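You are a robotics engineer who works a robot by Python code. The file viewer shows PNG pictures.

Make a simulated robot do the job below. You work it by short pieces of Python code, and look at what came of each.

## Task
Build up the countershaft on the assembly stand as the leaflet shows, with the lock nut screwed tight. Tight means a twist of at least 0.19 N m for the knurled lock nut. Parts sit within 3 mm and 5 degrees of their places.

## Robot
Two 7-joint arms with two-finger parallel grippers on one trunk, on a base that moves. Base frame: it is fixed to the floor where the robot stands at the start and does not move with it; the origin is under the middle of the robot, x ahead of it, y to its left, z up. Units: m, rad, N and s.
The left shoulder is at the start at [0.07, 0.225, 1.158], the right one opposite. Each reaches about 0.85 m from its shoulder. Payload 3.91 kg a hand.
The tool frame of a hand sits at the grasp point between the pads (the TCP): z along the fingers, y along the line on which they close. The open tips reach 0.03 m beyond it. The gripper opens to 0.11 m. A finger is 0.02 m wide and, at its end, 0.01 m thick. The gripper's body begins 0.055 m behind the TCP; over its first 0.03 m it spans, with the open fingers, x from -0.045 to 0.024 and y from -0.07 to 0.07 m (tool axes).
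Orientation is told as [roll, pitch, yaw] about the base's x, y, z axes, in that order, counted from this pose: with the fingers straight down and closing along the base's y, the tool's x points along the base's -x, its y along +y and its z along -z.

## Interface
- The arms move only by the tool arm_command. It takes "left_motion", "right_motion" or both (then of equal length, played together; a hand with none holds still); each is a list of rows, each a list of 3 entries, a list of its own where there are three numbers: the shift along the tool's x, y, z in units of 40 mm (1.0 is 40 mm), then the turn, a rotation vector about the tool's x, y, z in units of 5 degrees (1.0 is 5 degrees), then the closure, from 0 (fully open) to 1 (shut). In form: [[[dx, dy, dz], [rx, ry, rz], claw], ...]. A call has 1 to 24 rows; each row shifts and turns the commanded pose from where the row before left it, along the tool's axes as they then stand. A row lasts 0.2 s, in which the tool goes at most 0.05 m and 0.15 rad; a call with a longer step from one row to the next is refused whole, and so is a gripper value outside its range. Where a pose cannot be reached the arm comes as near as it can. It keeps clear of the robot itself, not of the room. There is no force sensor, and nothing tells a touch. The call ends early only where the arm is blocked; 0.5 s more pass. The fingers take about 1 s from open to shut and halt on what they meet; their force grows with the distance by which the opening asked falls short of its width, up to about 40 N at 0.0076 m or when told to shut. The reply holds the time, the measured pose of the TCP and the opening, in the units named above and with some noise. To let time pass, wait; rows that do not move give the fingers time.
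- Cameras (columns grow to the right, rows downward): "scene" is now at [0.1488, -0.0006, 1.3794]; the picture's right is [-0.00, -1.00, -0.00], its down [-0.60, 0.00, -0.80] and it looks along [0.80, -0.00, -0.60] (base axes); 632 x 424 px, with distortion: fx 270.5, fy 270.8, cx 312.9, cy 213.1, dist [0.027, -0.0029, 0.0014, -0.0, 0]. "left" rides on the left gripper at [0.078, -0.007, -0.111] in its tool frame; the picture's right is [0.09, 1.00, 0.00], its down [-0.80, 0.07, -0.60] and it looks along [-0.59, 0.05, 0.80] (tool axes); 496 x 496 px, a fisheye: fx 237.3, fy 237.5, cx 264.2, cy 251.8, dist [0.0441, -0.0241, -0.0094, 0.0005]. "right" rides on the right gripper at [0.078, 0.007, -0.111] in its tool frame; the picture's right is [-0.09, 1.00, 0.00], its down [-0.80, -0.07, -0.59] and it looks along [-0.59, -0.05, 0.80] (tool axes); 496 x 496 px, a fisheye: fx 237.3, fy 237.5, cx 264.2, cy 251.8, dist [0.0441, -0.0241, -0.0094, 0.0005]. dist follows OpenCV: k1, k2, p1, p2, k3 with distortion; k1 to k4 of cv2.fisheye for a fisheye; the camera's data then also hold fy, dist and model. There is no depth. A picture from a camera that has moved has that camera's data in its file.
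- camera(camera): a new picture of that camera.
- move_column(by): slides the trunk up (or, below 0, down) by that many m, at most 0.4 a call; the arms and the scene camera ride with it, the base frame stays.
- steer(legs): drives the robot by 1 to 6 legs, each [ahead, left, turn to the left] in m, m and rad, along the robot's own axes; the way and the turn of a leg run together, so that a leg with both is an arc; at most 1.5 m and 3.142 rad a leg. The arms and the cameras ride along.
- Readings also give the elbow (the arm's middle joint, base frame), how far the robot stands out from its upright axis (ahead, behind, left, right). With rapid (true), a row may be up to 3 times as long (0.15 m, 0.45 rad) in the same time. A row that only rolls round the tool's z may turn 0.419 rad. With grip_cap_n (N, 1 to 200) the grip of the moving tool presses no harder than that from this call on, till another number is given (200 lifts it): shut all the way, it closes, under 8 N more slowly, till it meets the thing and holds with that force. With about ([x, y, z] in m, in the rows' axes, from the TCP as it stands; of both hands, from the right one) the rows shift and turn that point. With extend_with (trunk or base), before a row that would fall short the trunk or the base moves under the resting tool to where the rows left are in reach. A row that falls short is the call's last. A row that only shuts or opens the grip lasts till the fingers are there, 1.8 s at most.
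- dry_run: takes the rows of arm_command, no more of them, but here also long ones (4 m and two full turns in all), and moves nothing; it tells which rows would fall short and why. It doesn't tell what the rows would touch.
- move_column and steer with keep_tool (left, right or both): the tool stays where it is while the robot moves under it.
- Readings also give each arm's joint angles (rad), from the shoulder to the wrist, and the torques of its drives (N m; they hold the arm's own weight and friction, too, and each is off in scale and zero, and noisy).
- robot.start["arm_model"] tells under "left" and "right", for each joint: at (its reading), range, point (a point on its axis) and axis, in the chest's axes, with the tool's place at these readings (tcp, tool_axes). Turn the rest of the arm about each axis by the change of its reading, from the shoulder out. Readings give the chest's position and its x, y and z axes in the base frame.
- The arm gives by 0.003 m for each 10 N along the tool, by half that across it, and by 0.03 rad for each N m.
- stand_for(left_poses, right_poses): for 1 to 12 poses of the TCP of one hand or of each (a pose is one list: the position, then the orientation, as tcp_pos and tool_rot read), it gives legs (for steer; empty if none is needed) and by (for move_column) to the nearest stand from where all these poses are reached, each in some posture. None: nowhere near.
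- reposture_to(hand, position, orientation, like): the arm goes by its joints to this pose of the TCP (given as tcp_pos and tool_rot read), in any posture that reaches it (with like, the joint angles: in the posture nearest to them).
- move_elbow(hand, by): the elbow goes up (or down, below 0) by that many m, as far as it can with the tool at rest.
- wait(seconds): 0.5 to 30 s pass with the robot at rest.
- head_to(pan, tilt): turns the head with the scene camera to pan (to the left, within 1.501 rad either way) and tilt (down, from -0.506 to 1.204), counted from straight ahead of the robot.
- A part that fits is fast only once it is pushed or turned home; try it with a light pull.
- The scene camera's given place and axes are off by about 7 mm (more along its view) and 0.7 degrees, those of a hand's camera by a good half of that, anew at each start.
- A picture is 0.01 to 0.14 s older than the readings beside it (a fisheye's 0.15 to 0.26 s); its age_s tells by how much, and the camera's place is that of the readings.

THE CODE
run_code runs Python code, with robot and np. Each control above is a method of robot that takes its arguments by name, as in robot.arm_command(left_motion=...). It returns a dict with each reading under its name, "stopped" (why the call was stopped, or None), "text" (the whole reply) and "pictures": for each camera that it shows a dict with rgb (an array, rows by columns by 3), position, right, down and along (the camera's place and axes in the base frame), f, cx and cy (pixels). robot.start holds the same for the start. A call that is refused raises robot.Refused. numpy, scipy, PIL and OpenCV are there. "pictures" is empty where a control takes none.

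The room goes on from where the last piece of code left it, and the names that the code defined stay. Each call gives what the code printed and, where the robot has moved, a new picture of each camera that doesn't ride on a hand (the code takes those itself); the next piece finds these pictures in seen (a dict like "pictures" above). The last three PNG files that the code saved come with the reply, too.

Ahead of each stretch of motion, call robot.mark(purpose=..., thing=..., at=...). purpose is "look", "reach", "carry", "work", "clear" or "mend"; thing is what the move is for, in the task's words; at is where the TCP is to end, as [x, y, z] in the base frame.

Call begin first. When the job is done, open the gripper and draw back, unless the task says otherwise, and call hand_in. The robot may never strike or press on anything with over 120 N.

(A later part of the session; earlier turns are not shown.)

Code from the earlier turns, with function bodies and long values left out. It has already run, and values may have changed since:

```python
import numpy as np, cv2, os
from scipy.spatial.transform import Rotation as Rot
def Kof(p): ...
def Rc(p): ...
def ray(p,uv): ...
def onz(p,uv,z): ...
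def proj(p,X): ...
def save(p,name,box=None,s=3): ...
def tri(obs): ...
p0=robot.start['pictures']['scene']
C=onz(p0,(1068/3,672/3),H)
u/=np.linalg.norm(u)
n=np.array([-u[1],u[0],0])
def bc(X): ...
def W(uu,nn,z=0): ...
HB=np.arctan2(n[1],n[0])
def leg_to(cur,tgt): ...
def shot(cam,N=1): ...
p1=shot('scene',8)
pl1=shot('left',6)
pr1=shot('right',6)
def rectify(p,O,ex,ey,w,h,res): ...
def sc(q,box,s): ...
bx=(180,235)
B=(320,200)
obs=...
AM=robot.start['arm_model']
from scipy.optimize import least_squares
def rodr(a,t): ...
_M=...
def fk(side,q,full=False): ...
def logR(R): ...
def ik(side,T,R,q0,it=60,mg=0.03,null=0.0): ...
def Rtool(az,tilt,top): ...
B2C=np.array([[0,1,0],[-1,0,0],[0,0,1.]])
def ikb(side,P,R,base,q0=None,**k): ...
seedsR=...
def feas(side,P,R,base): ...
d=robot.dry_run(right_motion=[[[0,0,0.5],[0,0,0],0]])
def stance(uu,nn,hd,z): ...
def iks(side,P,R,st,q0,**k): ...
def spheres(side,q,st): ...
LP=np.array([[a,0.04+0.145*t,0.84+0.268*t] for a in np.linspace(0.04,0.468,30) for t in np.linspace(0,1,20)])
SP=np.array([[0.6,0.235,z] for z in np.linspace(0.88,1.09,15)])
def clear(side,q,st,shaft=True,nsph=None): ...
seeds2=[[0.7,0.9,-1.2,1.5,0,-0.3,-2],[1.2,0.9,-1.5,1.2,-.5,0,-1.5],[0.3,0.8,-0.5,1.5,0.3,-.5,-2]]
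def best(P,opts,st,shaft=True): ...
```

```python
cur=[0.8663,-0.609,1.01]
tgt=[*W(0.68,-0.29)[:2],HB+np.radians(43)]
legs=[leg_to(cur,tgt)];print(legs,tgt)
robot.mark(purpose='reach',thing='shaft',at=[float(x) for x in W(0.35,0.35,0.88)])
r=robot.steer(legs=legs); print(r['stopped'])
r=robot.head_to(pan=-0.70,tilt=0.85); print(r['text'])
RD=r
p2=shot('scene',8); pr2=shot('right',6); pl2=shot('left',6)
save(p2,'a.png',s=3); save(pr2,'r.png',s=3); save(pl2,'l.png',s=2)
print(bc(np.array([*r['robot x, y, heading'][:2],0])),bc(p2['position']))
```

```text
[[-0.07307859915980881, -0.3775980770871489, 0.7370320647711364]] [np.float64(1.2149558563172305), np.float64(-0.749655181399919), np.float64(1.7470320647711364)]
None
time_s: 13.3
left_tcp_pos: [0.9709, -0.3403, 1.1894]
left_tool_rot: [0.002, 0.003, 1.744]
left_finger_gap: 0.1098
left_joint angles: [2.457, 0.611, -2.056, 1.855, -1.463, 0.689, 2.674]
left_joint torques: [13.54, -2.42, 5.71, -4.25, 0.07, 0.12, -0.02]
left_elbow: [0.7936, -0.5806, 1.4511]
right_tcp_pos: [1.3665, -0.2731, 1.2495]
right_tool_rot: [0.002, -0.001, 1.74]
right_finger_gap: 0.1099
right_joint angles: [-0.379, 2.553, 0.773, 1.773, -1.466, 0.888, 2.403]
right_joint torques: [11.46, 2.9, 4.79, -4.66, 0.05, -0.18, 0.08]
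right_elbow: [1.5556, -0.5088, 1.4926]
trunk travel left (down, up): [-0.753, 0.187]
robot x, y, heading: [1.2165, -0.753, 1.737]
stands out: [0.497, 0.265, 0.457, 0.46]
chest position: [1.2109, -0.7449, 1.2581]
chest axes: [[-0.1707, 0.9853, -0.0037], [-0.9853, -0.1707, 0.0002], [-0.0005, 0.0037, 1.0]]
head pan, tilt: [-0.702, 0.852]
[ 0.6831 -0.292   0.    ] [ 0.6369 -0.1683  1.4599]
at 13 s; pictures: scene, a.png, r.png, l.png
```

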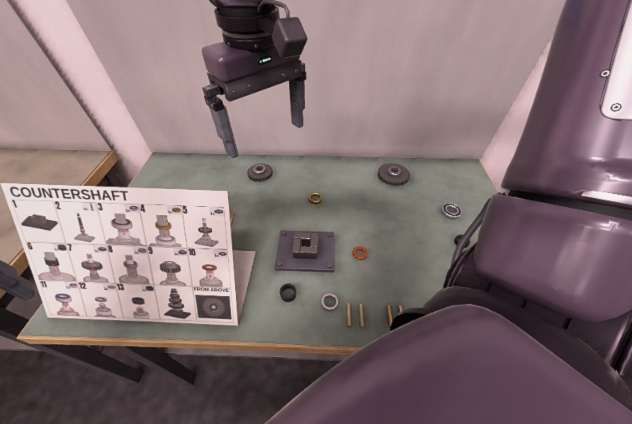

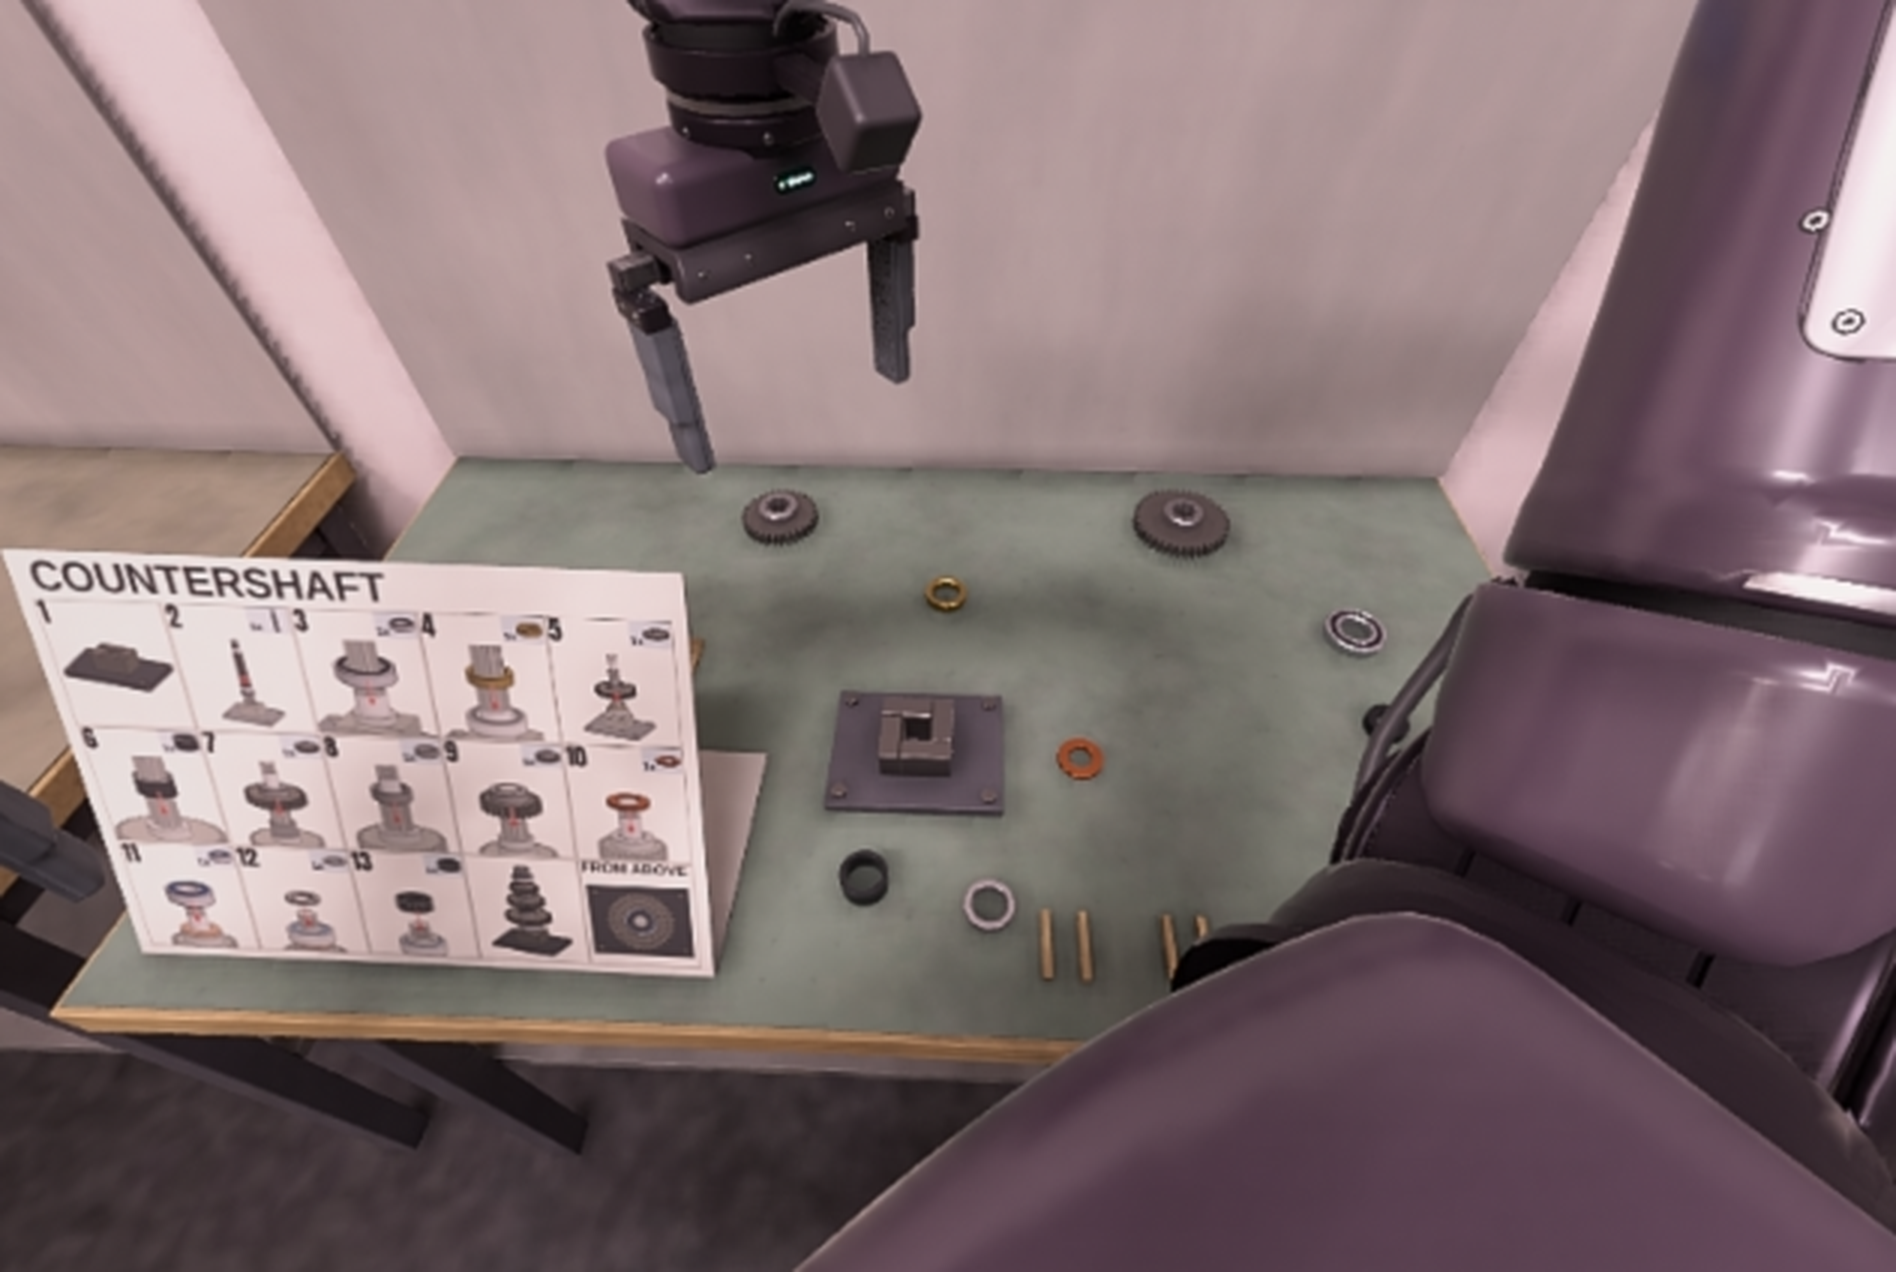

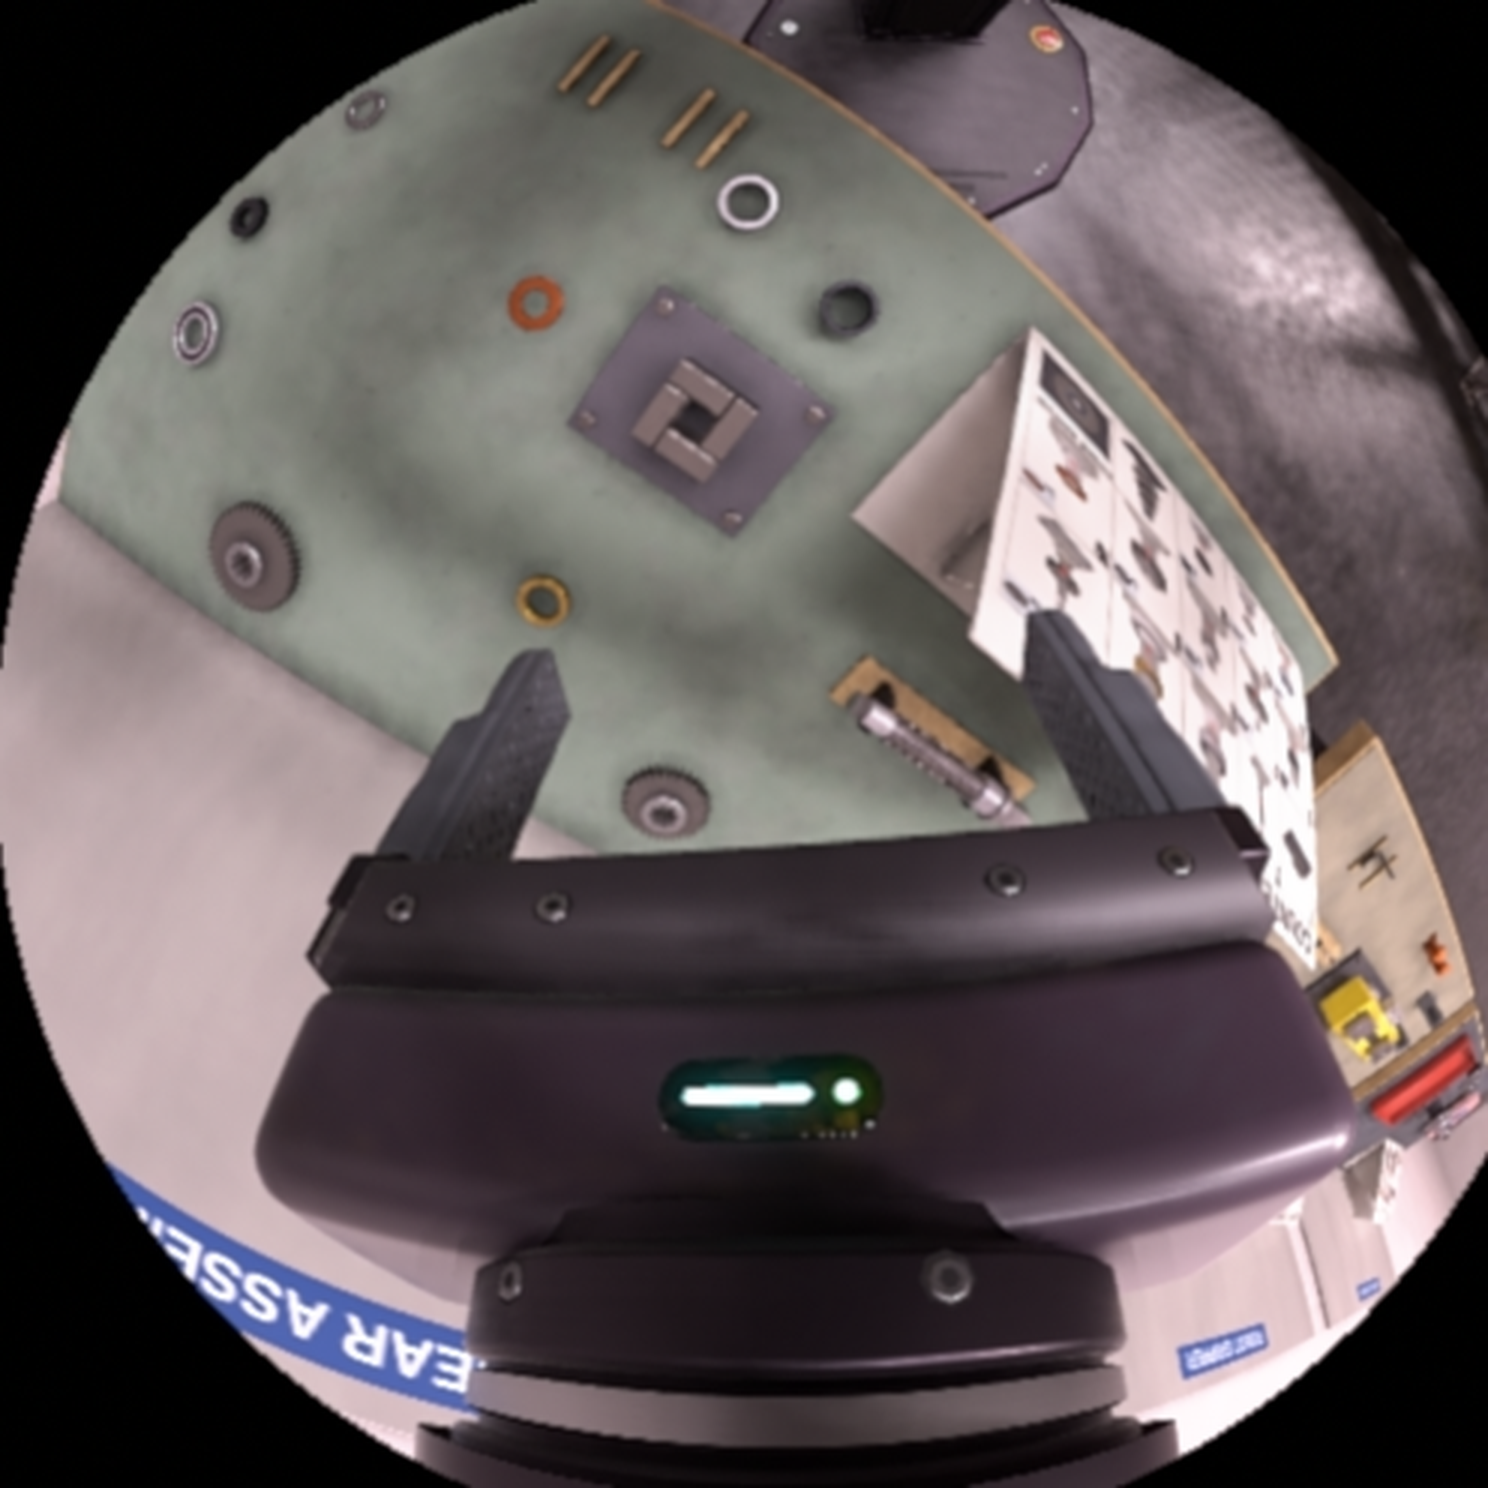

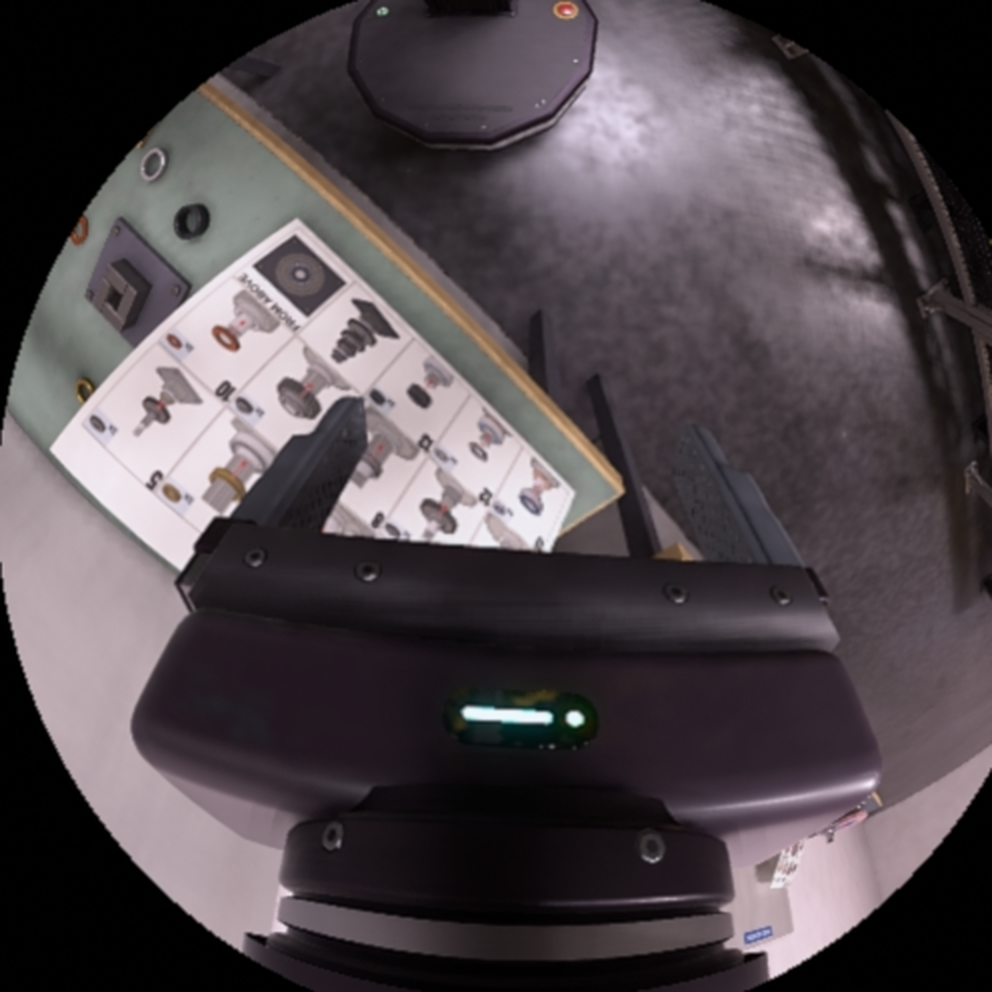

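```python
Mb=np.array([u,n,[0,0,1.]]).T; C0=np.array([C[0],C[1],0])
def tob(X): return Mb.T@(np.array(X)-C0)
def fromb(X): return [float(x) for x in Mb@np.array(X)+C0]
def benchpic(p,cam):
    q=dict(p); q['cam']=cam; q['pos0']=tob(p['position']); q['R0']=Mb.T@Rot.from_matrix(Rc(p)).as_matrix(); return apply_cal(q)
CAL={c:np.zeros(6) for c in('scene','left','right')}
def apply_cal(q,cal=None):
    c=(cal or CAL)[q['cam']]; R=q['R0']@cv2.Rodrigues(c[3:].copy())[0]
    q['position']=q['pos0']+q['R0']@c[:3]; q['right'],q['down'],q['along']=R.T; return q
PIC={k:benchpic(v,c) for k,v,c in[('p0',p0,'scene'),('p1',p1,'scene'),('p2',p2,'scene'),('l1',pl1,'left'),('l2',pl2,'left'),('r1',pr1,'right'),('r2',pr2,'right')]}
OBS=[]
def add(pic,d,box=(0,0),s=3):
    for k,v in d.items(): OBS.append((pic,k,np.array(sc(v,box,s))))
add('p1',{k:v[0] for k,v in obs.items() if k!='socket'},B,6); add('r1',{k:v[1] for k,v in obs.items() if k!='socket'})
add('p1',dict(TR=(1712,48),BL=(75,1168),BR=(1678,1192)),bx,8); add('l1',dict(TR=(112,757),BL=(962,378),BR=(330,350),copper=(137,602),sspacer=(155,457),corner=(1037,327)))
add('r1',dict(TR=(981,733),BR=(900,332),corner=(1405,358),cornerR=(113,472),foot=(898,585)))
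add('p2',dict(TR=(683,575),BR=(714,976),BL=(143,952),brass=(945,593),copper=(1080,758),sspacer=(989,903),bspacer=(864,877),brg1=(1355,631),scr_fl=(839,790),scr_fr=(989,795),scr_bl=(851,701),scr_br=(989,705),foot=(768,755),corner=(50,1014),bighub=(1184,510),midhub=(778,505)))
add('p1',dict(bighub=(935,131),midhub=(163,139)),B,6)
add('r2',dict(TR=(969,637),BR=(1032,327),brass=(544,600),copper=(536,303),sspacer=(748,201),bspacer=(847,311),brg1=(195,333),nut=(249,217),washer=(365,108),scr_fl=(818,412),scr_fr=(666,303),scr_bl=(733,517),scr_br=(587,416),foot=(851,515),corner=(1338,662),bighub=(243,565),midhub=(662,816)))
add('l2',dict(TR=(50,448),BR=(297,219),BL=(575,491),corner=(625,491),sspacer=(153,163),bspacer=(191,221)),s=2)
add('p0',dict(BL=(1052,634),BR=(1187,487),TR=(1113,283),corner=(1068,674),cornerR=(1327,358)))
def bundle(verbose=True,sig=0.4):
    names=sorted({k for _,k,_ in OBS if sum(1 for o in OBS if o[1]==k)>1})
    X0=[tri([(PIC[p],uv) for p,k,uv in OBS if k==nm])[0] for nm in names]
    cams=list(CAL); pri={'scene':[.007,.007,.012,.012,.012,.012],'left':[.004,.004,.006,.007,.007,.007],'right':[.004,.004,.006,.007,.007,.007]}
    bypic={p:[(names.index(k),uv) for pp,k,uv in OBS if pp==p and k in names] for p in PIC}
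    def f(x):
        cal={c:x[6*i:6*i+6] for i,c in enumerate(cams)}; X=x[18:].reshape(-1,3); r=[]
        for p,l in bypic.items():
            if not l: continue
            q=apply_cal(dict(PIC[p]),cal); r.append(((proj(q,X[[i for i,_ in l]]).reshape(-1,2)-np.array([v for _,v in l]))/sig).ravel())
        for c in cams: r.append(cal[c]/pri[c])
        return np.concatenate(r)
    s=least_squares(f,np.r_[np.concatenate([CAL[c] for c in cams]),np.ravel(X0)],loss='soft_l1',x_scale=0.01)
    for i,c in enumerate(cams): CAL[c]=s.x[6*i:6*i+6].copy()
    for p in PIC: apply_cal(PIC[p])
    X=dict(zip(names,s.x[18:].reshape(-1,3))); sd=np.sqrt(np.diag(np.linalg.inv(s.jac.T@s.jac)))
    if verbose:
        for i,c in enumerate(cams): print(c,CAL[c],sd[6*i:6*i+6])
        for i,k in enumerate(names): print(k,X[k],sd[18+3*i:21+3*i],[(p,np.round(proj(PIC[p],X[k])-uv,1).tolist()) for p,kk,uv in OBS if kk==k])
    return X
FX=bundle()
for i in range(3):
    q=robot.camera(camera='right')['pictures']['right']; print(q['position'],q['along'])
save(pr2,'a.png',(260,200,370,290),12)
```

```text
scene [-0.0037  0.0025  0.0044 -0.0012  0.0004  0.0179] [0.0016 0.0024 0.002  0.0026 0.0017 0.0015]
left [ 0.0012  0.0041 -0.0002 -0.0003 -0.0014 -0.0016] [0.0018 0.0022 0.0024 0.0032 0.0033 0.0024]
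right [ 0.     -0.0018 -0.0014  0.0006  0.008   0.0025] [0.0016 0.0021 0.0025 0.0024 0.0025 0.0019]
BL [0.0385 0.0425 0.8516] [0.0011 0.0008 0.0028] [('p1', [0.1, -0.0]), ('l1', [0.1, -0.4]), ('p2', [0.2, -0.1]), ('l2', [0.1, 0.6]), ('p0', [0.1, 0.1])]
BR [0.457  0.0331 0.8485] [0.0007 0.0007 0.0032] [('p1', [-0.1, -0.3]), ('l1', [-0.2, -0.3]), ('r1', [0.2, 0.4]), ('p2', [-0.2, -0.2]), ('r2', [-0.1, -0.5]), ('l2', [0.2, -0.3]), ('p0', [-0.1, 0.5])]
TR [0.462  0.1839 1.1079] [0.0008 0.001  0.003 ] [('p1', [0.0, 0.3]), ('l1', [0.8, -0.1]), ('r1', [-0.7, 0.3]), ('p2', [-0.2, -0.5]), ('r2', [0.4, -1.3]), ('l2', [-0.0, 0.2]), ('p0', [-1.2, -0.8])]
bighub [0.8784 0.5454 0.8619] [0.0025 0.0039 0.0055] [('p2', [-0.1, 0.1]), ('p1', [-0.0, -0.0]), ('r2', [-0.1, -0.0])]
brass [0.6152 0.4234 0.849 ] [0.001  0.0024 0.0046] [('p1', [0.2, 0.1]), ('r1', [0.1, -0.1]), ('p2', [0.1, 0.0]), ('r2', [0.0, 0.2])]
brg1 [1.0225 0.3825 0.8465] [0.003  0.0028 0.0054] [('p1', [-0.2, -0.1]), ('r1', [0.0, -0.1]), ('p2', [0.1, -0.1]), ('r2', [-0.1, -0.2])]
brg2 [1.1188 0.2611 0.8417] [0.0103 0.0057 0.0094] [('p1', [0.1, -0.0]), ('r1', [0.2, -0.0])]
bspacer [0.5604 0.1093 0.8515] [0.0008 0.001  0.0037] [('p1', [-0.2, -0.3]), ('r1', [-0.1, 0.4]), ('p2', [0.3, -0.0]), ('r2', [0.4, -1.2]), ('l2', [0.3, 0.0])]
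copper [0.7393 0.2282 0.8433] [0.0012 0.0012 0.004 ] [('p1', [-0.2, -0.1]), ('r1', [0.0, -0.0]), ('l1', [0.0, 0.2]), ('p2', [-0.1, 0.1]), ('r2', [-0.1, -0.3])]
corner [-0.0054  0.0018  0.8428] [0.0014 0.0009 0.003 ] [('l1', [-0.1, -0.1]), ('r1', [-0.1, 0.4]), ('p2', [-0.1, 0.2]), ('r2', [0.2, 0.0]), ('l2', [-0.6, 0.3]), ('p0', [0.3, 0.3])]
cornerR [ 1.1989 -0.0098  0.8312] [0.0078 0.0019 0.0074] [('r1', [0.0, 0.0]), ('p0', [0.1, -0.0])]
foot [0.4616 0.2261 0.8414] [0.001  0.0015 0.0047] [('r1', [0.0, 0.0]), ('p2', [-0.2, -0.0]), ('r2', [-0.1, -0.1])]
midhub [0.4228 0.5466 0.8617] [0.0012 0.0031 0.0045] [('p2', [0.1, -0.1]), ('p1', [-0.0, 0.1]), ('r2', [0.1, -0.0])]
nut [1.0152 0.2716 0.8466] [0.004  0.0025 0.0057] [('p1', [-0.1, 0.1]), ('r1', [0.2, 0.2]), ('r2', [-0.1, -0.3])]
scr_bl [0.5325 0.2767 0.8581] [0.0008 0.0015 0.0042] [('p1', [0.2, 0.3]), ('r1', [0.2, -0.3]), ('p2', [-0.1, -0.5]), ('r2', [-0.2, 0.1])]
scr_br [0.6594 0.2756 0.8557] [0.001  0.0016 0.0042] [('p1', [0.2, 0.2]), ('r1', [-0.1, -0.1]), ('p2', [0.1, -0.1]), ('r2', [0.2, 0.4])]
scr_fl [0.5315 0.1797 0.8619] [0.0009 0.0013 0.0041] [('p1', [0.7, 0.1]), ('r1', [-0.0, -0.2]), ('p2', [-0.6, 0.1]), ('r2', [-0.3, 0.5])]
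scr_fr [0.6578 0.1793 0.8577] [0.001  0.0012 0.0042] [('p1', [0.6, -0.0]), ('r1', [-0.0, 0.2]), ('p2', [-0.1, 0.6]), ('r2', [0.1, 0.5])]
sspacer [0.6579 0.0908 0.8499] [0.0009 0.0009 0.0035] [('p1', [-0.5, -0.1]), ('r1', [-0.1, -0.2]), ('l1', [-0.3, -0.3]), ('p2', [0.2, 0.3]), ('r2', [-0.1, 0.0]), ('l2', [-0.1, 0.4])]
washer [0.9603 0.1569 0.843 ] [0.0026 0.0015 0.0046] [('p1', [0.0, 0.0]), ('r1', [0.0, 0.1]), ('r2', [0.0, -0.0])]
[ 1.3731 -0.3495  1.3604] [-0.051   0.5914 -0.8048]
[ 1.3731 -0.3495  1.3604] [-0.051   0.5914 -0.8048]
[ 1.3731 -0.3495  1.3604] [-0.051   0.5914 -0.8048]
at 13 s; pictures: a.png
```

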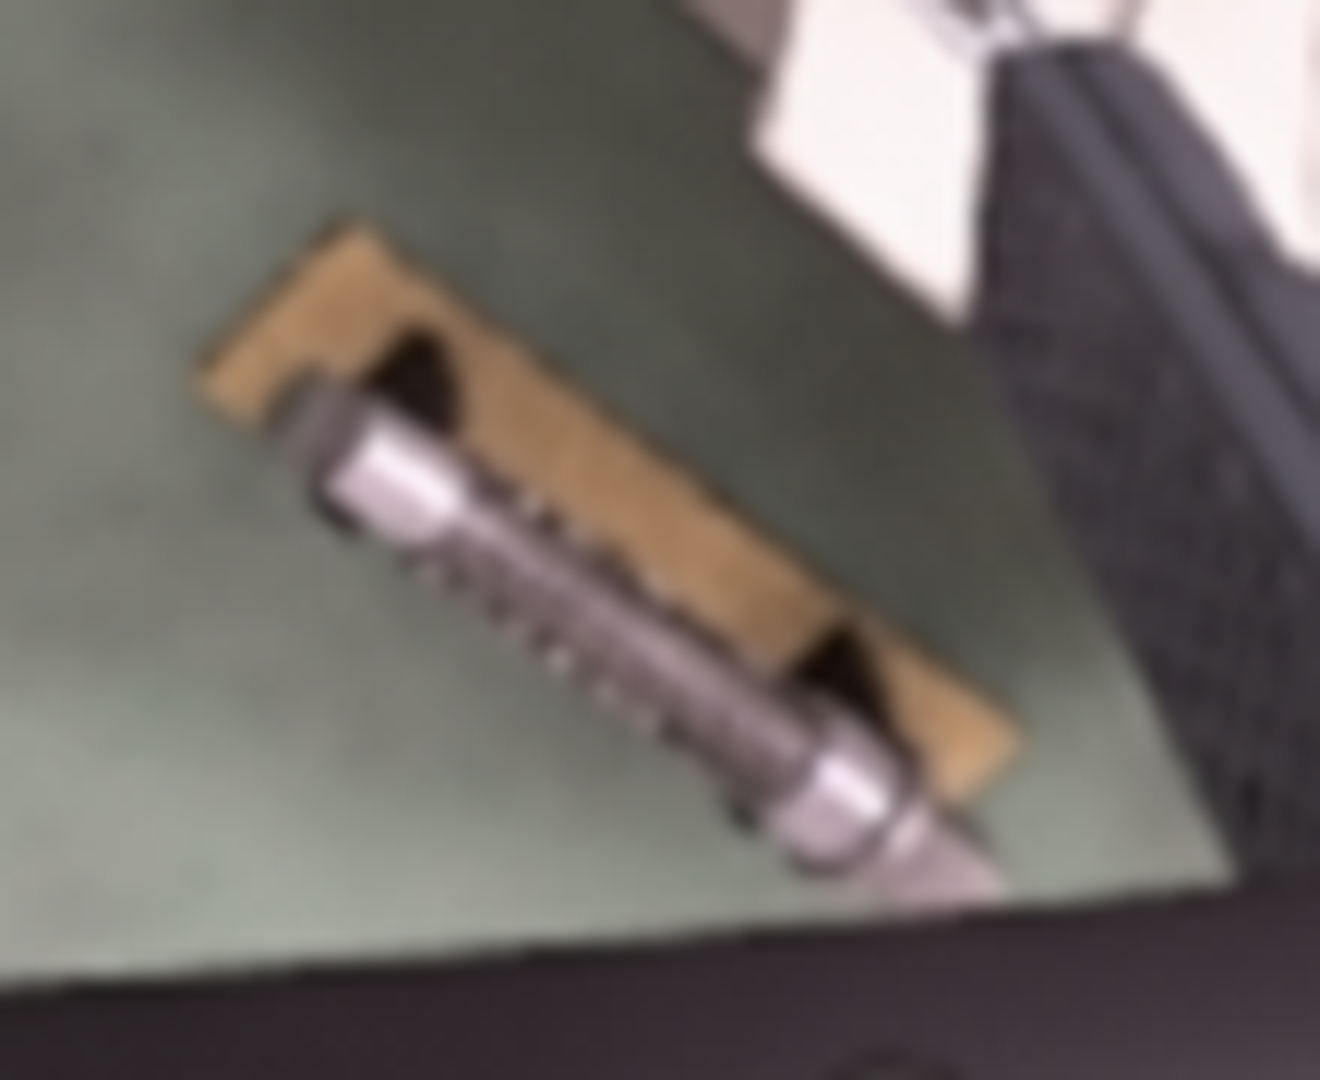

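```python
H=0.841
b0=(280,80);b2=(260,200)
print('cradle FL',tri([(PIC['p0'],sc((185,775),b0,8)),(PIC['r2'],sc((1022,738),b2,12))]))
print('seat',tri([(PIC['p0'],sc((222,645),b0,8)),(PIC['r2'],sc((838,785),b2,12))]))
print(onz(PIC['r2'],[sc(q,b2,12) for q in[(362,222),(198,382),(1022,738)]],H+0.004))
for z in(0.87,0.88,0.89): print(z,onz(PIC['r2'],[sc(q,b2,12) for q in[(300,410),(400,472),(440,500),(838,785)]],z).tolist())
print(onz(PIC['p0'],[sc((160,680),b0,8)],0.88))
def stance_of(r):
    return tob(r['chest position']),Mb.T@Rot.from_matrix(np.array(r['chest axes']).T).as_matrix()
R00=np.diag([-1,1,-1.])
def pose_of(r,side='right'):
    return tob(r[side+'_tcp_pos']),Mb.T@Rot.from_euler('xyz',r[side+'_tool_rot']).as_matrix()@R00
def rpy_of(R): return [float(x) for x in Rot.from_matrix(Mb@R@R00).as_euler('xyz')]
ST=stance_of(RD); print(ST,pose_of(RD))
T,R=fk('right',RD['right_joint angles']); print(ST[1]@T+ST[0],ST[1]@R)
for P,o in [((0.335,0.35,0.88),(90,45,1)),((0.335,0.35,0.88),(90,35,1)),((0.38,0.35,0.95),(90,35,1)),((0.6,0.228,1.0),(90,45,0)),((0.6,0.228,1.0),(90,55,0)),((0.6,0.228,1.0),(0,55,0))]:
    print(P,best(P,[o],ST,False))
```

```text
cradle FL (array([0.1571, 0.3098, 0.8475]), [array([-0.2, -0.1]), array([ 0.1, -0.3])])
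seat (array([0.2184, 0.328 , 0.8891]), [array([-0.6, -0.4]), array([ 0.3, -1. ])])
[[0.3731 0.307  0.845 ]
 [0.3754 0.3575 0.845 ]
 [0.1543 0.3117 0.845 ]]
0.87 [[0.36538278906466826, 0.3389321220511586, 0.8699999999999999], [0.3390617868269995, 0.337691527765927, 0.87], [0.32772523234766165, 0.33775911409750137, 0.87], [0.20110491864165986, 0.3390506280288501, 0.87]]
0.88 [[0.37010093243159176, 0.3346734545337678, 0.88], [0.3443165676344853, 0.33345815371327553, 0.8800000000000001], [0.33321114491546777, 0.333524362082276, 0.88], [0.20917238948208938, 0.3347895443897636, 0.88]]
0.89 [[0.3748190757985152, 0.33041478701637705, 0.8899999999999999], [0.34957134844197113, 0.32922477966062413, 0.8900000000000001], [0.33869705748327394, 0.3292896100670505, 0.8900000000000001], [0.21723986032251885, 0.3305284607506771, 0.89]]
[0.183  0.3397 0.88  ]
(array([ 0.674 , -0.2882,  1.2581]), array([[-0.6786, -0.7345, -0.0024],
       [ 0.7345, -0.6786,  0.0028],
       [-0.0037,  0.0002,  1.    ]])) (array([0.5484, 0.1924, 1.2495]), array([[ 0.6768, -0.7361, -0.0021],
       [-0.7361, -0.6768, -0.0006],
       [-0.001 ,  0.002 , -1.    ]]))
[0.5496 0.1896 1.2526] [[ 0.6781 -0.7349 -0.0041]
 [-0.7349 -0.6781  0.0006]
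 [-0.0032  0.0026 -1.    ]]
(0.335, 0.35, 0.88) (np.float64(0.097328298890871), (90, 45, 1), array([0.097, 9.   , 0.117]), array([ 1.15,  0.6 , -1.42,  0.93, -0.62,  0.21, -2.13]))
(0.335, 0.35, 0.88) (np.float64(0.07981957956799601), (90, 35, 1), array([0.08 , 9.   , 0.139]), array([ 1.23,  0.5 , -1.46,  0.81, -0.81,  0.15, -2.13]))
(0.38, 0.35, 0.95) (np.float64(0.07753242468176719), (90, 35, 1), array([0.106, 9.   , 0.209]), array([ 1.28,  0.74, -1.36,  1.14, -0.95,  0.08, -2.06]))
(0.6, 0.228, 1.0) (np.float64(0.051329582643885006), (90, 45, 0), array([0.149, 9.   , 0.237]), array([ 0.72,  1.75, -1.08,  2.17, -0.47,  0.21,  1.24]))
(0.6, 0.228, 1.0) (np.float64(0.053560518217924936), (90, 55, 0), array([0.16 , 9.   , 0.212]), array([ 0.6 ,  1.8 , -1.14,  2.16, -0.15,  0.3 ,  1.2 ]))
(0.6, 0.228, 1.0) (np.float64(0.02360453696273157), (0, 55, 0), array([0.042, 9.   , 0.196]), array([ 0.86,  1.22, -1.52,  2.36,  0.46, -1.74,  1.53]))
at 13 s; pictures: none, as the robot has not moved
```

```python
from scipy.interpolate import CubicSpline, PchipInterpolator
from scipy.spatial.transform import Slerp
def expR(w): return cv2.Rodrigues(np.array(w,float))[0]
def plan(start,wps,v=0.042,w=0.135,rb=0.05,nmax=24,minrows=2,ease=True):
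    """smooth path through waypoints (corner-rounded polyline); returns list of poses"""
    Ps=[start[0]]+[np.array(x[0],float) for x in wps]; Rs=[start[1]]+[x[1] for x in wps]
    Ps=np.array(Ps); L=[max(np.linalg.norm(Ps[i+1]-Ps[i])/v,np.linalg.norm(logR(Rs[i].T@Rs[i+1]))/w,1e-3) for i in range(len(wps))]
    s=np.r_[0,np.cumsum(L)]; sl=Slerp(s,Rot.from_matrix(np.array(Rs)))
    def lin(t): return np.array([np.interp(t,s,Ps[:,k]) for k in range(3)])
    def pos(t):
        for i in range(1,len(s)-1):
            h=min(rb/v,L[i-1]/2,L[i]/2)
            if abs(t-s[i])<h:
                a=(t-s[i]+h)/(2*h); return (1-a)**2*lin(s[i]-h)+2*a*(1-a)*Ps[i]+a*a*lin(s[i]+h)
        return lin(t)
    N=max(minrows,int(np.ceil(s[-1]+(1.0 if ease else 0))))
    st=np.ones(N)
    if ease and N>2: st[0]=st[-1]=0.5
    ts=np.minimum(np.cumsum(st)/st.sum()*s[-1],s[-1])
    return [(pos(t),sl([t]).as_matrix()[0]) for t in ts]
def torows(start,poses,claw):
    T,R=start; rows=[]
    cl=np.broadcast_to(np.array(claw,float),(len(poses),))
    for (T1,R1),c in zip(poses,cl):
        rows.append([[float(x) for x in R.T@(T1-T)/0.04],[float(x) for x in logR(R.T@R1)/np.radians(5)],float(c)]); T,R=T1,R1
    return rows
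def simulate(poses,q0=None,shaft=True,side='right',st=None):
    q=np.array(q0 if q0 is not None else RD[side+'_joint angles']); st=st or stance_of(RD); out=[]
    for T,R in poses:
        q,e=iks(side,T,R,st,q,it=20,null=0.01); out.append([e,*clear(side,q,st,shaft),*q])
    return np.array(out)
q0=np.array(RD['right_joint angles'])
for Pw in [(0.55,0.36,1.18),(0.60,0.38,1.15)]:
  for seed in ([1.5,0.8,-1.4,1.5,-1,0,-2],[1.0,1.2,-1.2,1.5,-1,0,-2]):
    q1,e=iks('right',Pw,Rtool(80,40,1),ST,seed); print(q1,e)
    for t in np.linspace(0,1,7):
        q=q0+(q1-q0)*t; T,R,P,A=fk('right',q,True); print('  ',ST[1]@T+ST[0],ST[1]@R[:,2],ST[1]@P[3]+ST[0],np.round(clear('right',q,ST,False),3))
for z in(1.258,1.2):
    st=(np.array([*ST[0][:2],z]),ST[1]); print(best((0.285,0.333,0.885),[(90,33,1)],st,False))
```

```text
[ 1.6273  1.2931 -1.2182  1.6359 -1.2967  0.2316 -1.7876] 1.8685110770464045e-06
   [0.5496 0.1896 1.2526] [-0.0041  0.0006 -1.    ] [0.8347 0.0974 1.492 ] [0.198 9.    0.348]
   [0.643  0.2752 1.2934] [-0.1936  0.1327 -0.9721] [0.9292 0.0747 1.4727] [0.278 9.    0.348]
   [0.7239 0.3252 1.2851] [-0.3567  0.1999 -0.9126] [0.9985 0.0641 1.419 ] [0.341 9.    0.348]
   [0.7521 0.3545 1.2403] [-0.4968  0.203  -0.8438] [1.0311 0.0737 1.3503] [0.367 9.    0.348]
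   [0.7166 0.3702 1.1931] [-0.6006  0.1598 -0.7835] [1.0249 0.1031 1.2906] [0.324 9.    0.348]
   [0.6377 0.3714 1.171 ] [-0.648   0.109  -0.7538] [0.9878 0.1428 1.2606] [0.244 9.    0.348]
   [0.55 0.36 1.18] [-0.633   0.1116 -0.766 ] [0.9349 0.1782 1.2708] [0.181 9.    0.348]
[ 1.3846  1.2493 -0.9025  1.6137 -1.392   0.159  -1.8247] 7.396487458370832e-07
   [0.5496 0.1896 1.2526] [-0.0041  0.0006 -1.    ] [0.8347 0.0974 1.492 ] [0.198 9.    0.348]
   [0.634  0.272  1.2915] [-0.1916  0.1272 -0.9732] [0.9243 0.0813 1.4706] [0.272 9.    0.348]
   [0.7093 0.3231 1.2867] [-0.3449  0.1982 -0.9175] [0.9905 0.0746 1.4187] [0.332 9.    0.348]
   [0.7405 0.3543 1.2475] [-0.4732  0.2107 -0.8554] [1.0228 0.0843 1.3521] [0.361 9.    0.348]
   [0.7142 0.3718 1.2019] [-0.5724  0.1778 -0.8005] [1.0182 0.1108 1.2907] [0.324 9.    0.348]
   [0.6418 0.3743 1.176 ] [-0.6284  0.1289 -0.7671] [0.9818 0.1477 1.2529] [0.248 9.    0.343]
   [0.55 0.36 1.18] [-0.633   0.1116 -0.766 ] [0.9251 0.1833 1.2502] [0.181 9.    0.34 ]
[ 1.5537  1.4153 -1.2282  1.6237 -1.2454  0.2917 -1.9119] 1.4693373899997574e-05
   [0.5496 0.1896 1.2526] [-0.0041  0.0006 -1.    ] [0.8347 0.0974 1.492 ] [0.198 9.    0.348]
   [0.64   0.2742 1.2919] [-0.18    0.1294 -0.9751] [0.924  0.0739 1.4765] [0.275 9.    0.348]
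   [0.7235 0.3253 1.2867] [-0.3333  0.2005 -0.9213] [0.9926 0.0605 1.4293] [0.342 9.    0.348]
   [0.7631 0.356  1.2439] [-0.4676  0.2135 -0.8578] [1.0303 0.0649 1.3659] [0.379 9.    0.348]
   [0.7444 0.3747 1.1916] [-0.573   0.1809 -0.7993] [1.0341 0.0878 1.3061] [0.341 9.    0.348]
   [0.6804 0.3824 1.1567] [-0.6318  0.1312 -0.7639] [1.0088 0.1232 1.2683] [0.27  9.    0.348]
   [0.6  0.38 1.15] [-0.633   0.1116 -0.766 ] [0.9657 0.1597 1.2639] [0.211 9.    0.348]
[ 1.288   1.3877 -0.9132  1.6094 -1.3079  0.2474 -1.9385] 3.6639190219957357e-07
   [0.5496 0.1896 1.2526] [-0.0041  0.0006 -1.    ] [0.8347 0.0974 1.492 ] [0.198 9.    0.348]
   [0.6292 0.27   1.2885] [-0.1775  0.1185 -0.977 ] [0.918  0.0808 1.4747] [0.267 9.    0.348]
   [0.7045 0.322  1.2862] [-0.3229  0.19   -0.9272] [0.9827 0.0718 1.4304] [0.329 9.    0.348]
   [0.7449 0.355  1.2503] [-0.4467  0.2114 -0.8694] [1.0201 0.0765 1.3707] [0.368 9.    0.348]
   [0.7353 0.3754 1.2018] [-0.5468  0.1901 -0.8154] [1.0264 0.0964 1.3113] [0.336 9.    0.348]
   [0.6804 0.3841 1.1639] [-0.6124  0.1457 -0.777 ] [1.0042 0.1279 1.2674] [0.272 9.    0.348]
   [0.6  0.38 1.15] [-0.633   0.1116 -0.766 ] [0.9609 0.1629 1.2504] [0.211 9.    0.34 ]
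(np.float64(0.034813088583649975), (90, 33, 1), array([0.035, 9.   , 0.147]), array([ 1.29,  0.29, -1.51,  0.58, -0.85,  0.18, -2.12]))
(np.float64(0.043057672204684934), (90, 33, 1), array([0.043, 9.   , 0.147]), array([ 1.36,  0.37, -1.43,  0.72, -0.96,  0.11, -2.08]))
at 13 s; pictures: none, as the robot has not moved
```

```python
NP=[0]
def snap(cam='right',N=4,name=None):
    p=benchpic(shot(cam,N),cam); 
    if name is None: NP[0]+=1; name=cam[0]+'_%d'%NP[0]
    p['name']=name; p['tool']=pose_of(RD,cam) if cam!='scene' else None; PIC[name]=p; return p
def report(r):
    T,R=pose_of(r); z=R[:,2]
    print('t',r['time_s'],'stop',r['stopped'],'T',T,'z',z,'y',R[:,1],'gap',r['right_finger_gap'],'\n q',r['right_joint angles'],'tau',r['right_joint torques'],'elbow',tob(r['right_elbow']),'chest z',r['chest position'][2])
def mark(purpose,thing,P): robot.mark(purpose=purpose,thing=thing,at=fromb(P))
Pw=(0.58,0.37,1.15);Rw=Rtool(85,38,1)
q1,e=iks('right',Pw,Rw,ST,[1.5,1.2,-1.2,1.5,-1,0,-2]);print(q1,e)
mark('reach','shaft',(0.295,0.333,0.885))
RD=robot.reposture_to(hand='right',position=fromb(Pw),orientation=rpy_of(Rw),like=[float(x) for x in q1]); report(RD)
CMD=(np.array(Pw),Rw)
p=snap(); save(p,'r.png',s=3); print(p['name'])
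poses=plan(CMD,[((0.44,0.345,1.02),Rtool(90,35,1)),((0.345,0.333,0.955),Rtool(90,35,1))])
print(simulate(poses,shaft=False))
print(robot.dry_run(right_motion=torows(CMD,poses,0.4))['text'])
```

```text
[ 1.5319  1.3303 -1.1772  1.5761 -1.325   0.2893 -1.9751] 3.842913817128556e-06
t 19.4 stop None T [0.5804 0.3691 1.15  ] z [-0.6158  0.0505 -0.7863] y [ 0.0897  0.996  -0.0063] gap 0.1099 
 q [1.463, 1.333, -1.093, 1.592, -1.337, 0.276, -1.969] tau [11.9, 1.22, 8.25, 0.56, 1.23, 0.0, 0.08] elbow [0.9446 0.17   1.261 ] chest z 1.2594
r_1
[[ 0.      0.1803  9.      0.3461  1.4553  1.2908 -1.1242  1.57   -1.3081  0.2526 -1.9715]
 [ 0.      0.1488  9.      0.3399  1.425   1.2315 -1.1637  1.5615 -1.2465  0.215  -1.9576]
 [ 0.      0.1202  9.      0.3328  1.3986  1.1625 -1.2024  1.5352 -1.1923  0.1774 -1.9535]
 [ 0.      0.0962  9.      0.3159  1.3758  1.085  -1.2406  1.4919 -1.1435  0.1431 -1.9583]
 [ 0.      0.0797  9.      0.2916  1.3575  0.9985 -1.2783  1.4301 -1.0998  0.1147 -1.9708]
 [ 0.      0.0734  9.      0.2684  1.3413  0.9057 -1.3126  1.3546 -1.0541  0.0898 -1.9805]
 [ 0.      0.0781  9.      0.2462  1.327   0.8065 -1.3433  1.2646 -1.0061  0.0695 -1.988 ]
 [ 0.      0.0852  9.      0.2245  1.3164  0.6978 -1.3741  1.1522 -0.9607  0.0613 -2.0027]
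 [ 0.      0.0884  9.      0.2137  1.3134  0.6398 -1.3924  1.0872 -0.9374  0.0638 -2.0115]]
every row is in reach
at 19 s; pictures: scene, r.png
```

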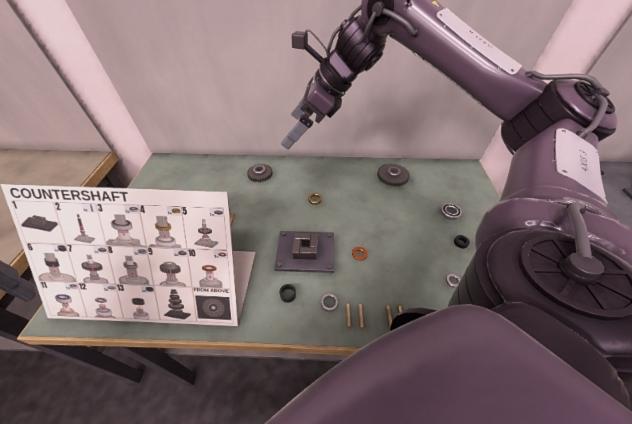

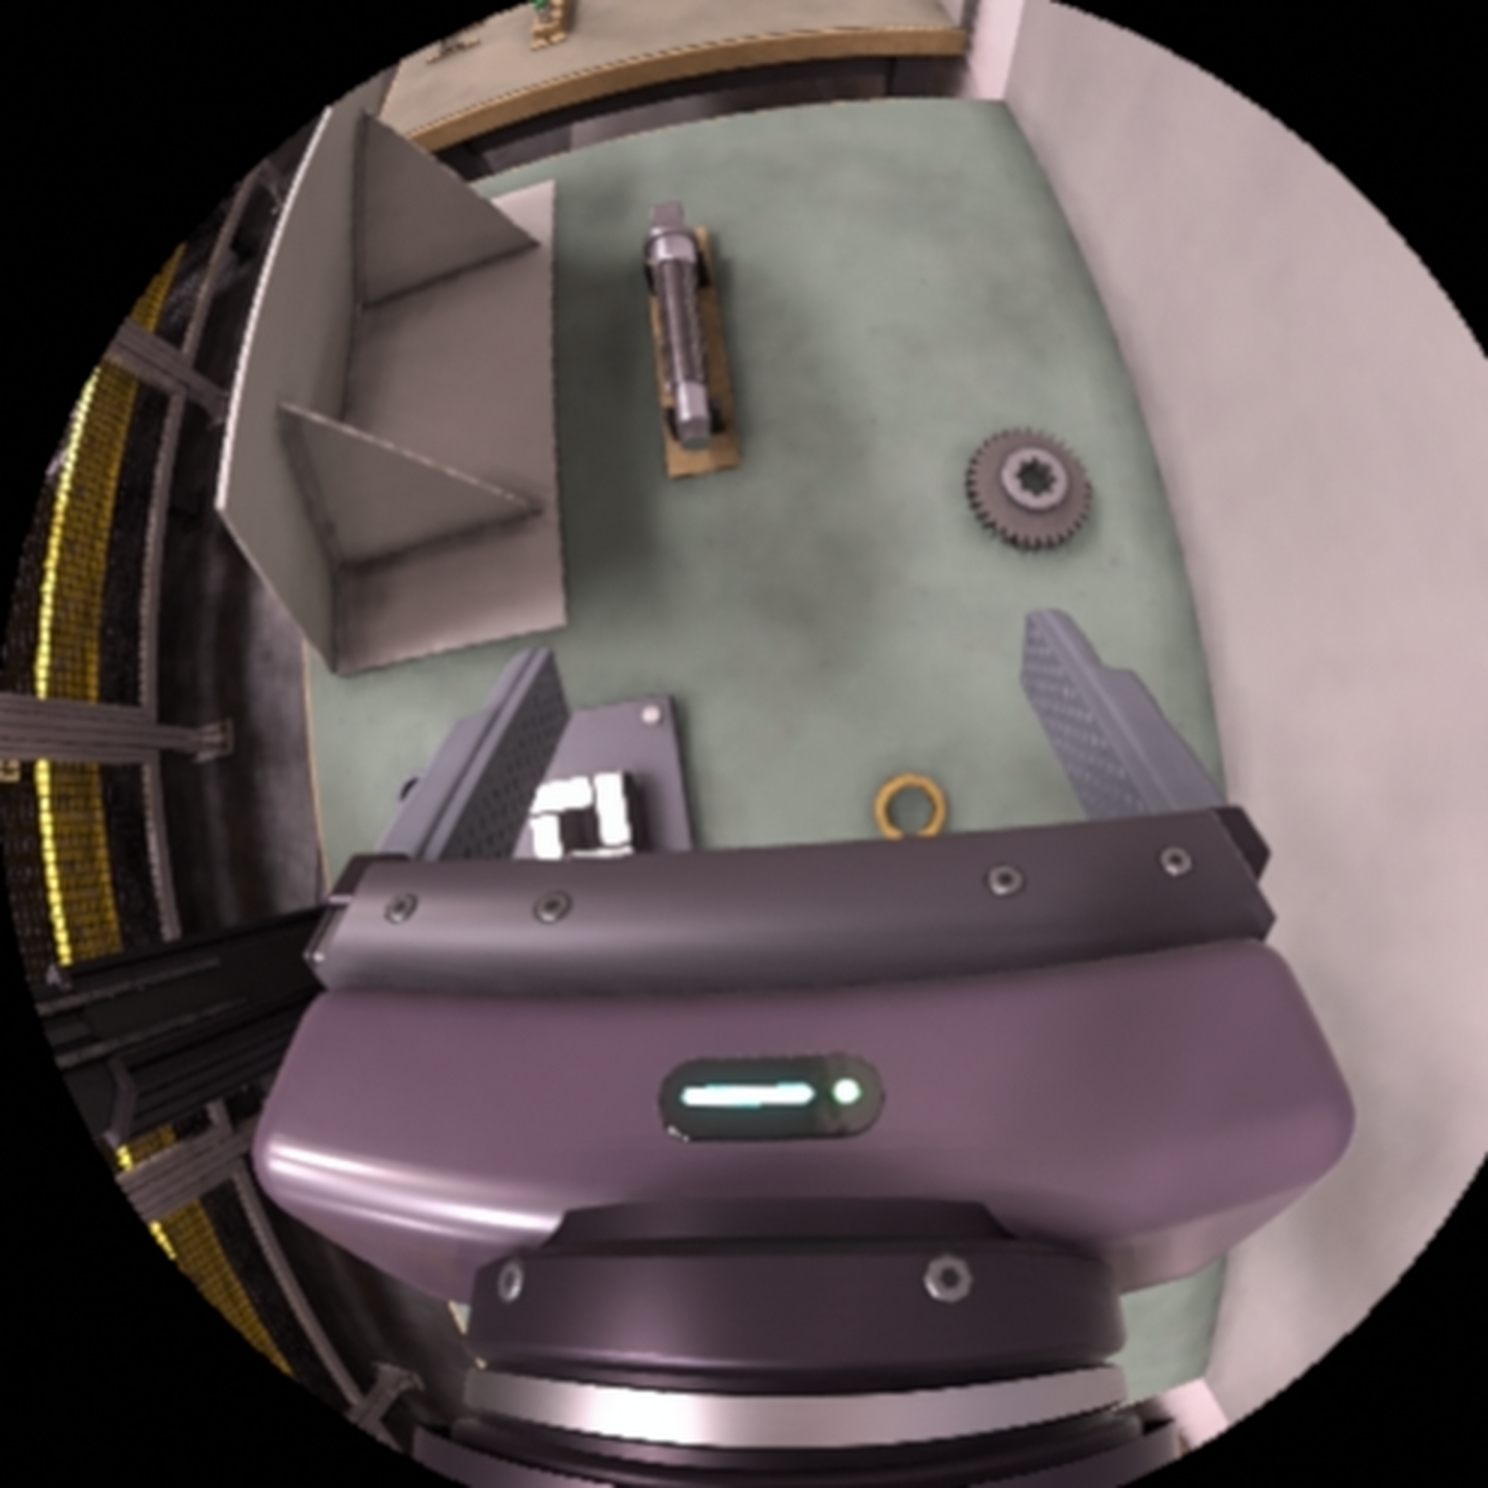

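```python
CLAW=[0.0]
def go(wps,claw=None,v=0.042,w=0.135,rb=0.05,hold=0,quiet=False,clawspan=(0,1),**kw):
    global RD,CMD
    poses=plan(CMD,wps,v=v,w=w,rb=rb); poses+= [poses[-1]]*hold
    c1=CLAW[0] if claw is None else claw; N=len(poses)
    f=np.clip((np.arange(1,N+1)/N-clawspan[0])/(clawspan[1]-clawspan[0]),0,1); cl=CLAW[0]+(c1-CLAW[0])*f
    rows=torows(CMD,poses,cl)
    for i in range(0,N,24):
        RD=robot.arm_command(right_motion=rows[i:i+24],**kw)
        if RD['stopped']: print('STOPPED',RD['text']); CMD=pose_of(RD); CLAW[0]=cl[min(i+23,N-1)]; return False
    CMD=poses[-1]; CLAW[0]=c1
    T,R=pose_of(RD)
    if not quiet: report(RD)
    print(' rows',N,'err mm',np.round((T-CMD[0])*1e3,1),'deg',np.round(np.degrees(logR(R@CMD[1].T)),2))
    return True
def gap2claw(g): return 1-g/0.11
go([((0.44,0.345,1.02),Rtool(90,35,1)),((0.345,0.333,0.955),Rtool(90,35,1))],claw=gap2claw(0.065))
p=snap(); save(p,'r.png',s=3); print(p['name']); print(RD['text'])
```

```text
t 21.7 stop None T [0.3436 0.3296 0.9548] z [-0.5704 -0.0036 -0.8214] y [-0.0015  1.     -0.0033] gap 0.0645 
 q [1.286, 0.658, -1.339, 1.126, -0.965, 0.03, -2.019] tau [18.54, 0.42, 7.66, 1.7, 1.18, 0.08, 0.01] elbow [0.7567 0.2035 1.1932] chest z 1.2585
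 rows 9 err mm [-1.4 -3.4 -0.2] deg [-0.19 -0.22  0.09]
r_2
time_s: 21.7
left_tcp_pos: [0.9717, -0.3408, 1.1894]
left_tool_rot: [0.002, 0.003, 1.744]
left_finger_gap: 0.1098
left_joint angles: [2.463, 0.614, -2.059, 1.864, -1.456, 0.689, 2.683]
left_joint torques: [13.74, -1.97, 5.79, -4.16, 0.11, 0.16, -0.03]
left_elbow: [0.795, -0.5831, 1.4538]
right_tcp_pos: [1.2691, -0.0467, 0.9548]
right_tool_rot: [-0.004, 0.607, -0.575]
right_finger_gap: 0.0645
right_joint angles: [1.286, 0.658, -1.339, 1.126, -0.965, 0.03, -2.019]
right_joint torques: [18.54, 0.42, 7.66, 1.7, 1.18, 0.08, 0.01]
right_elbow: [1.5474, -0.377, 1.1932]
right joints allow a turn about the tool's z of: [6.283, -1.745]
trunk travel left (down, up): [-0.753, 0.187]
robot x, y, heading: [1.2165, -0.753, 1.737]
stands out: [0.732, 0.265, 0.458, 0.465]
chest position: [1.2115, -0.7443, 1.2585]
chest axes: [[-0.1706, 0.9853, -0.0046], [-0.9853, -0.1706, 0.0003], [-0.0005, 0.0046, 1.0]]
head pan, tilt: [-0.702, 0.852]
at 22 s; pictures: scene, r.png
```

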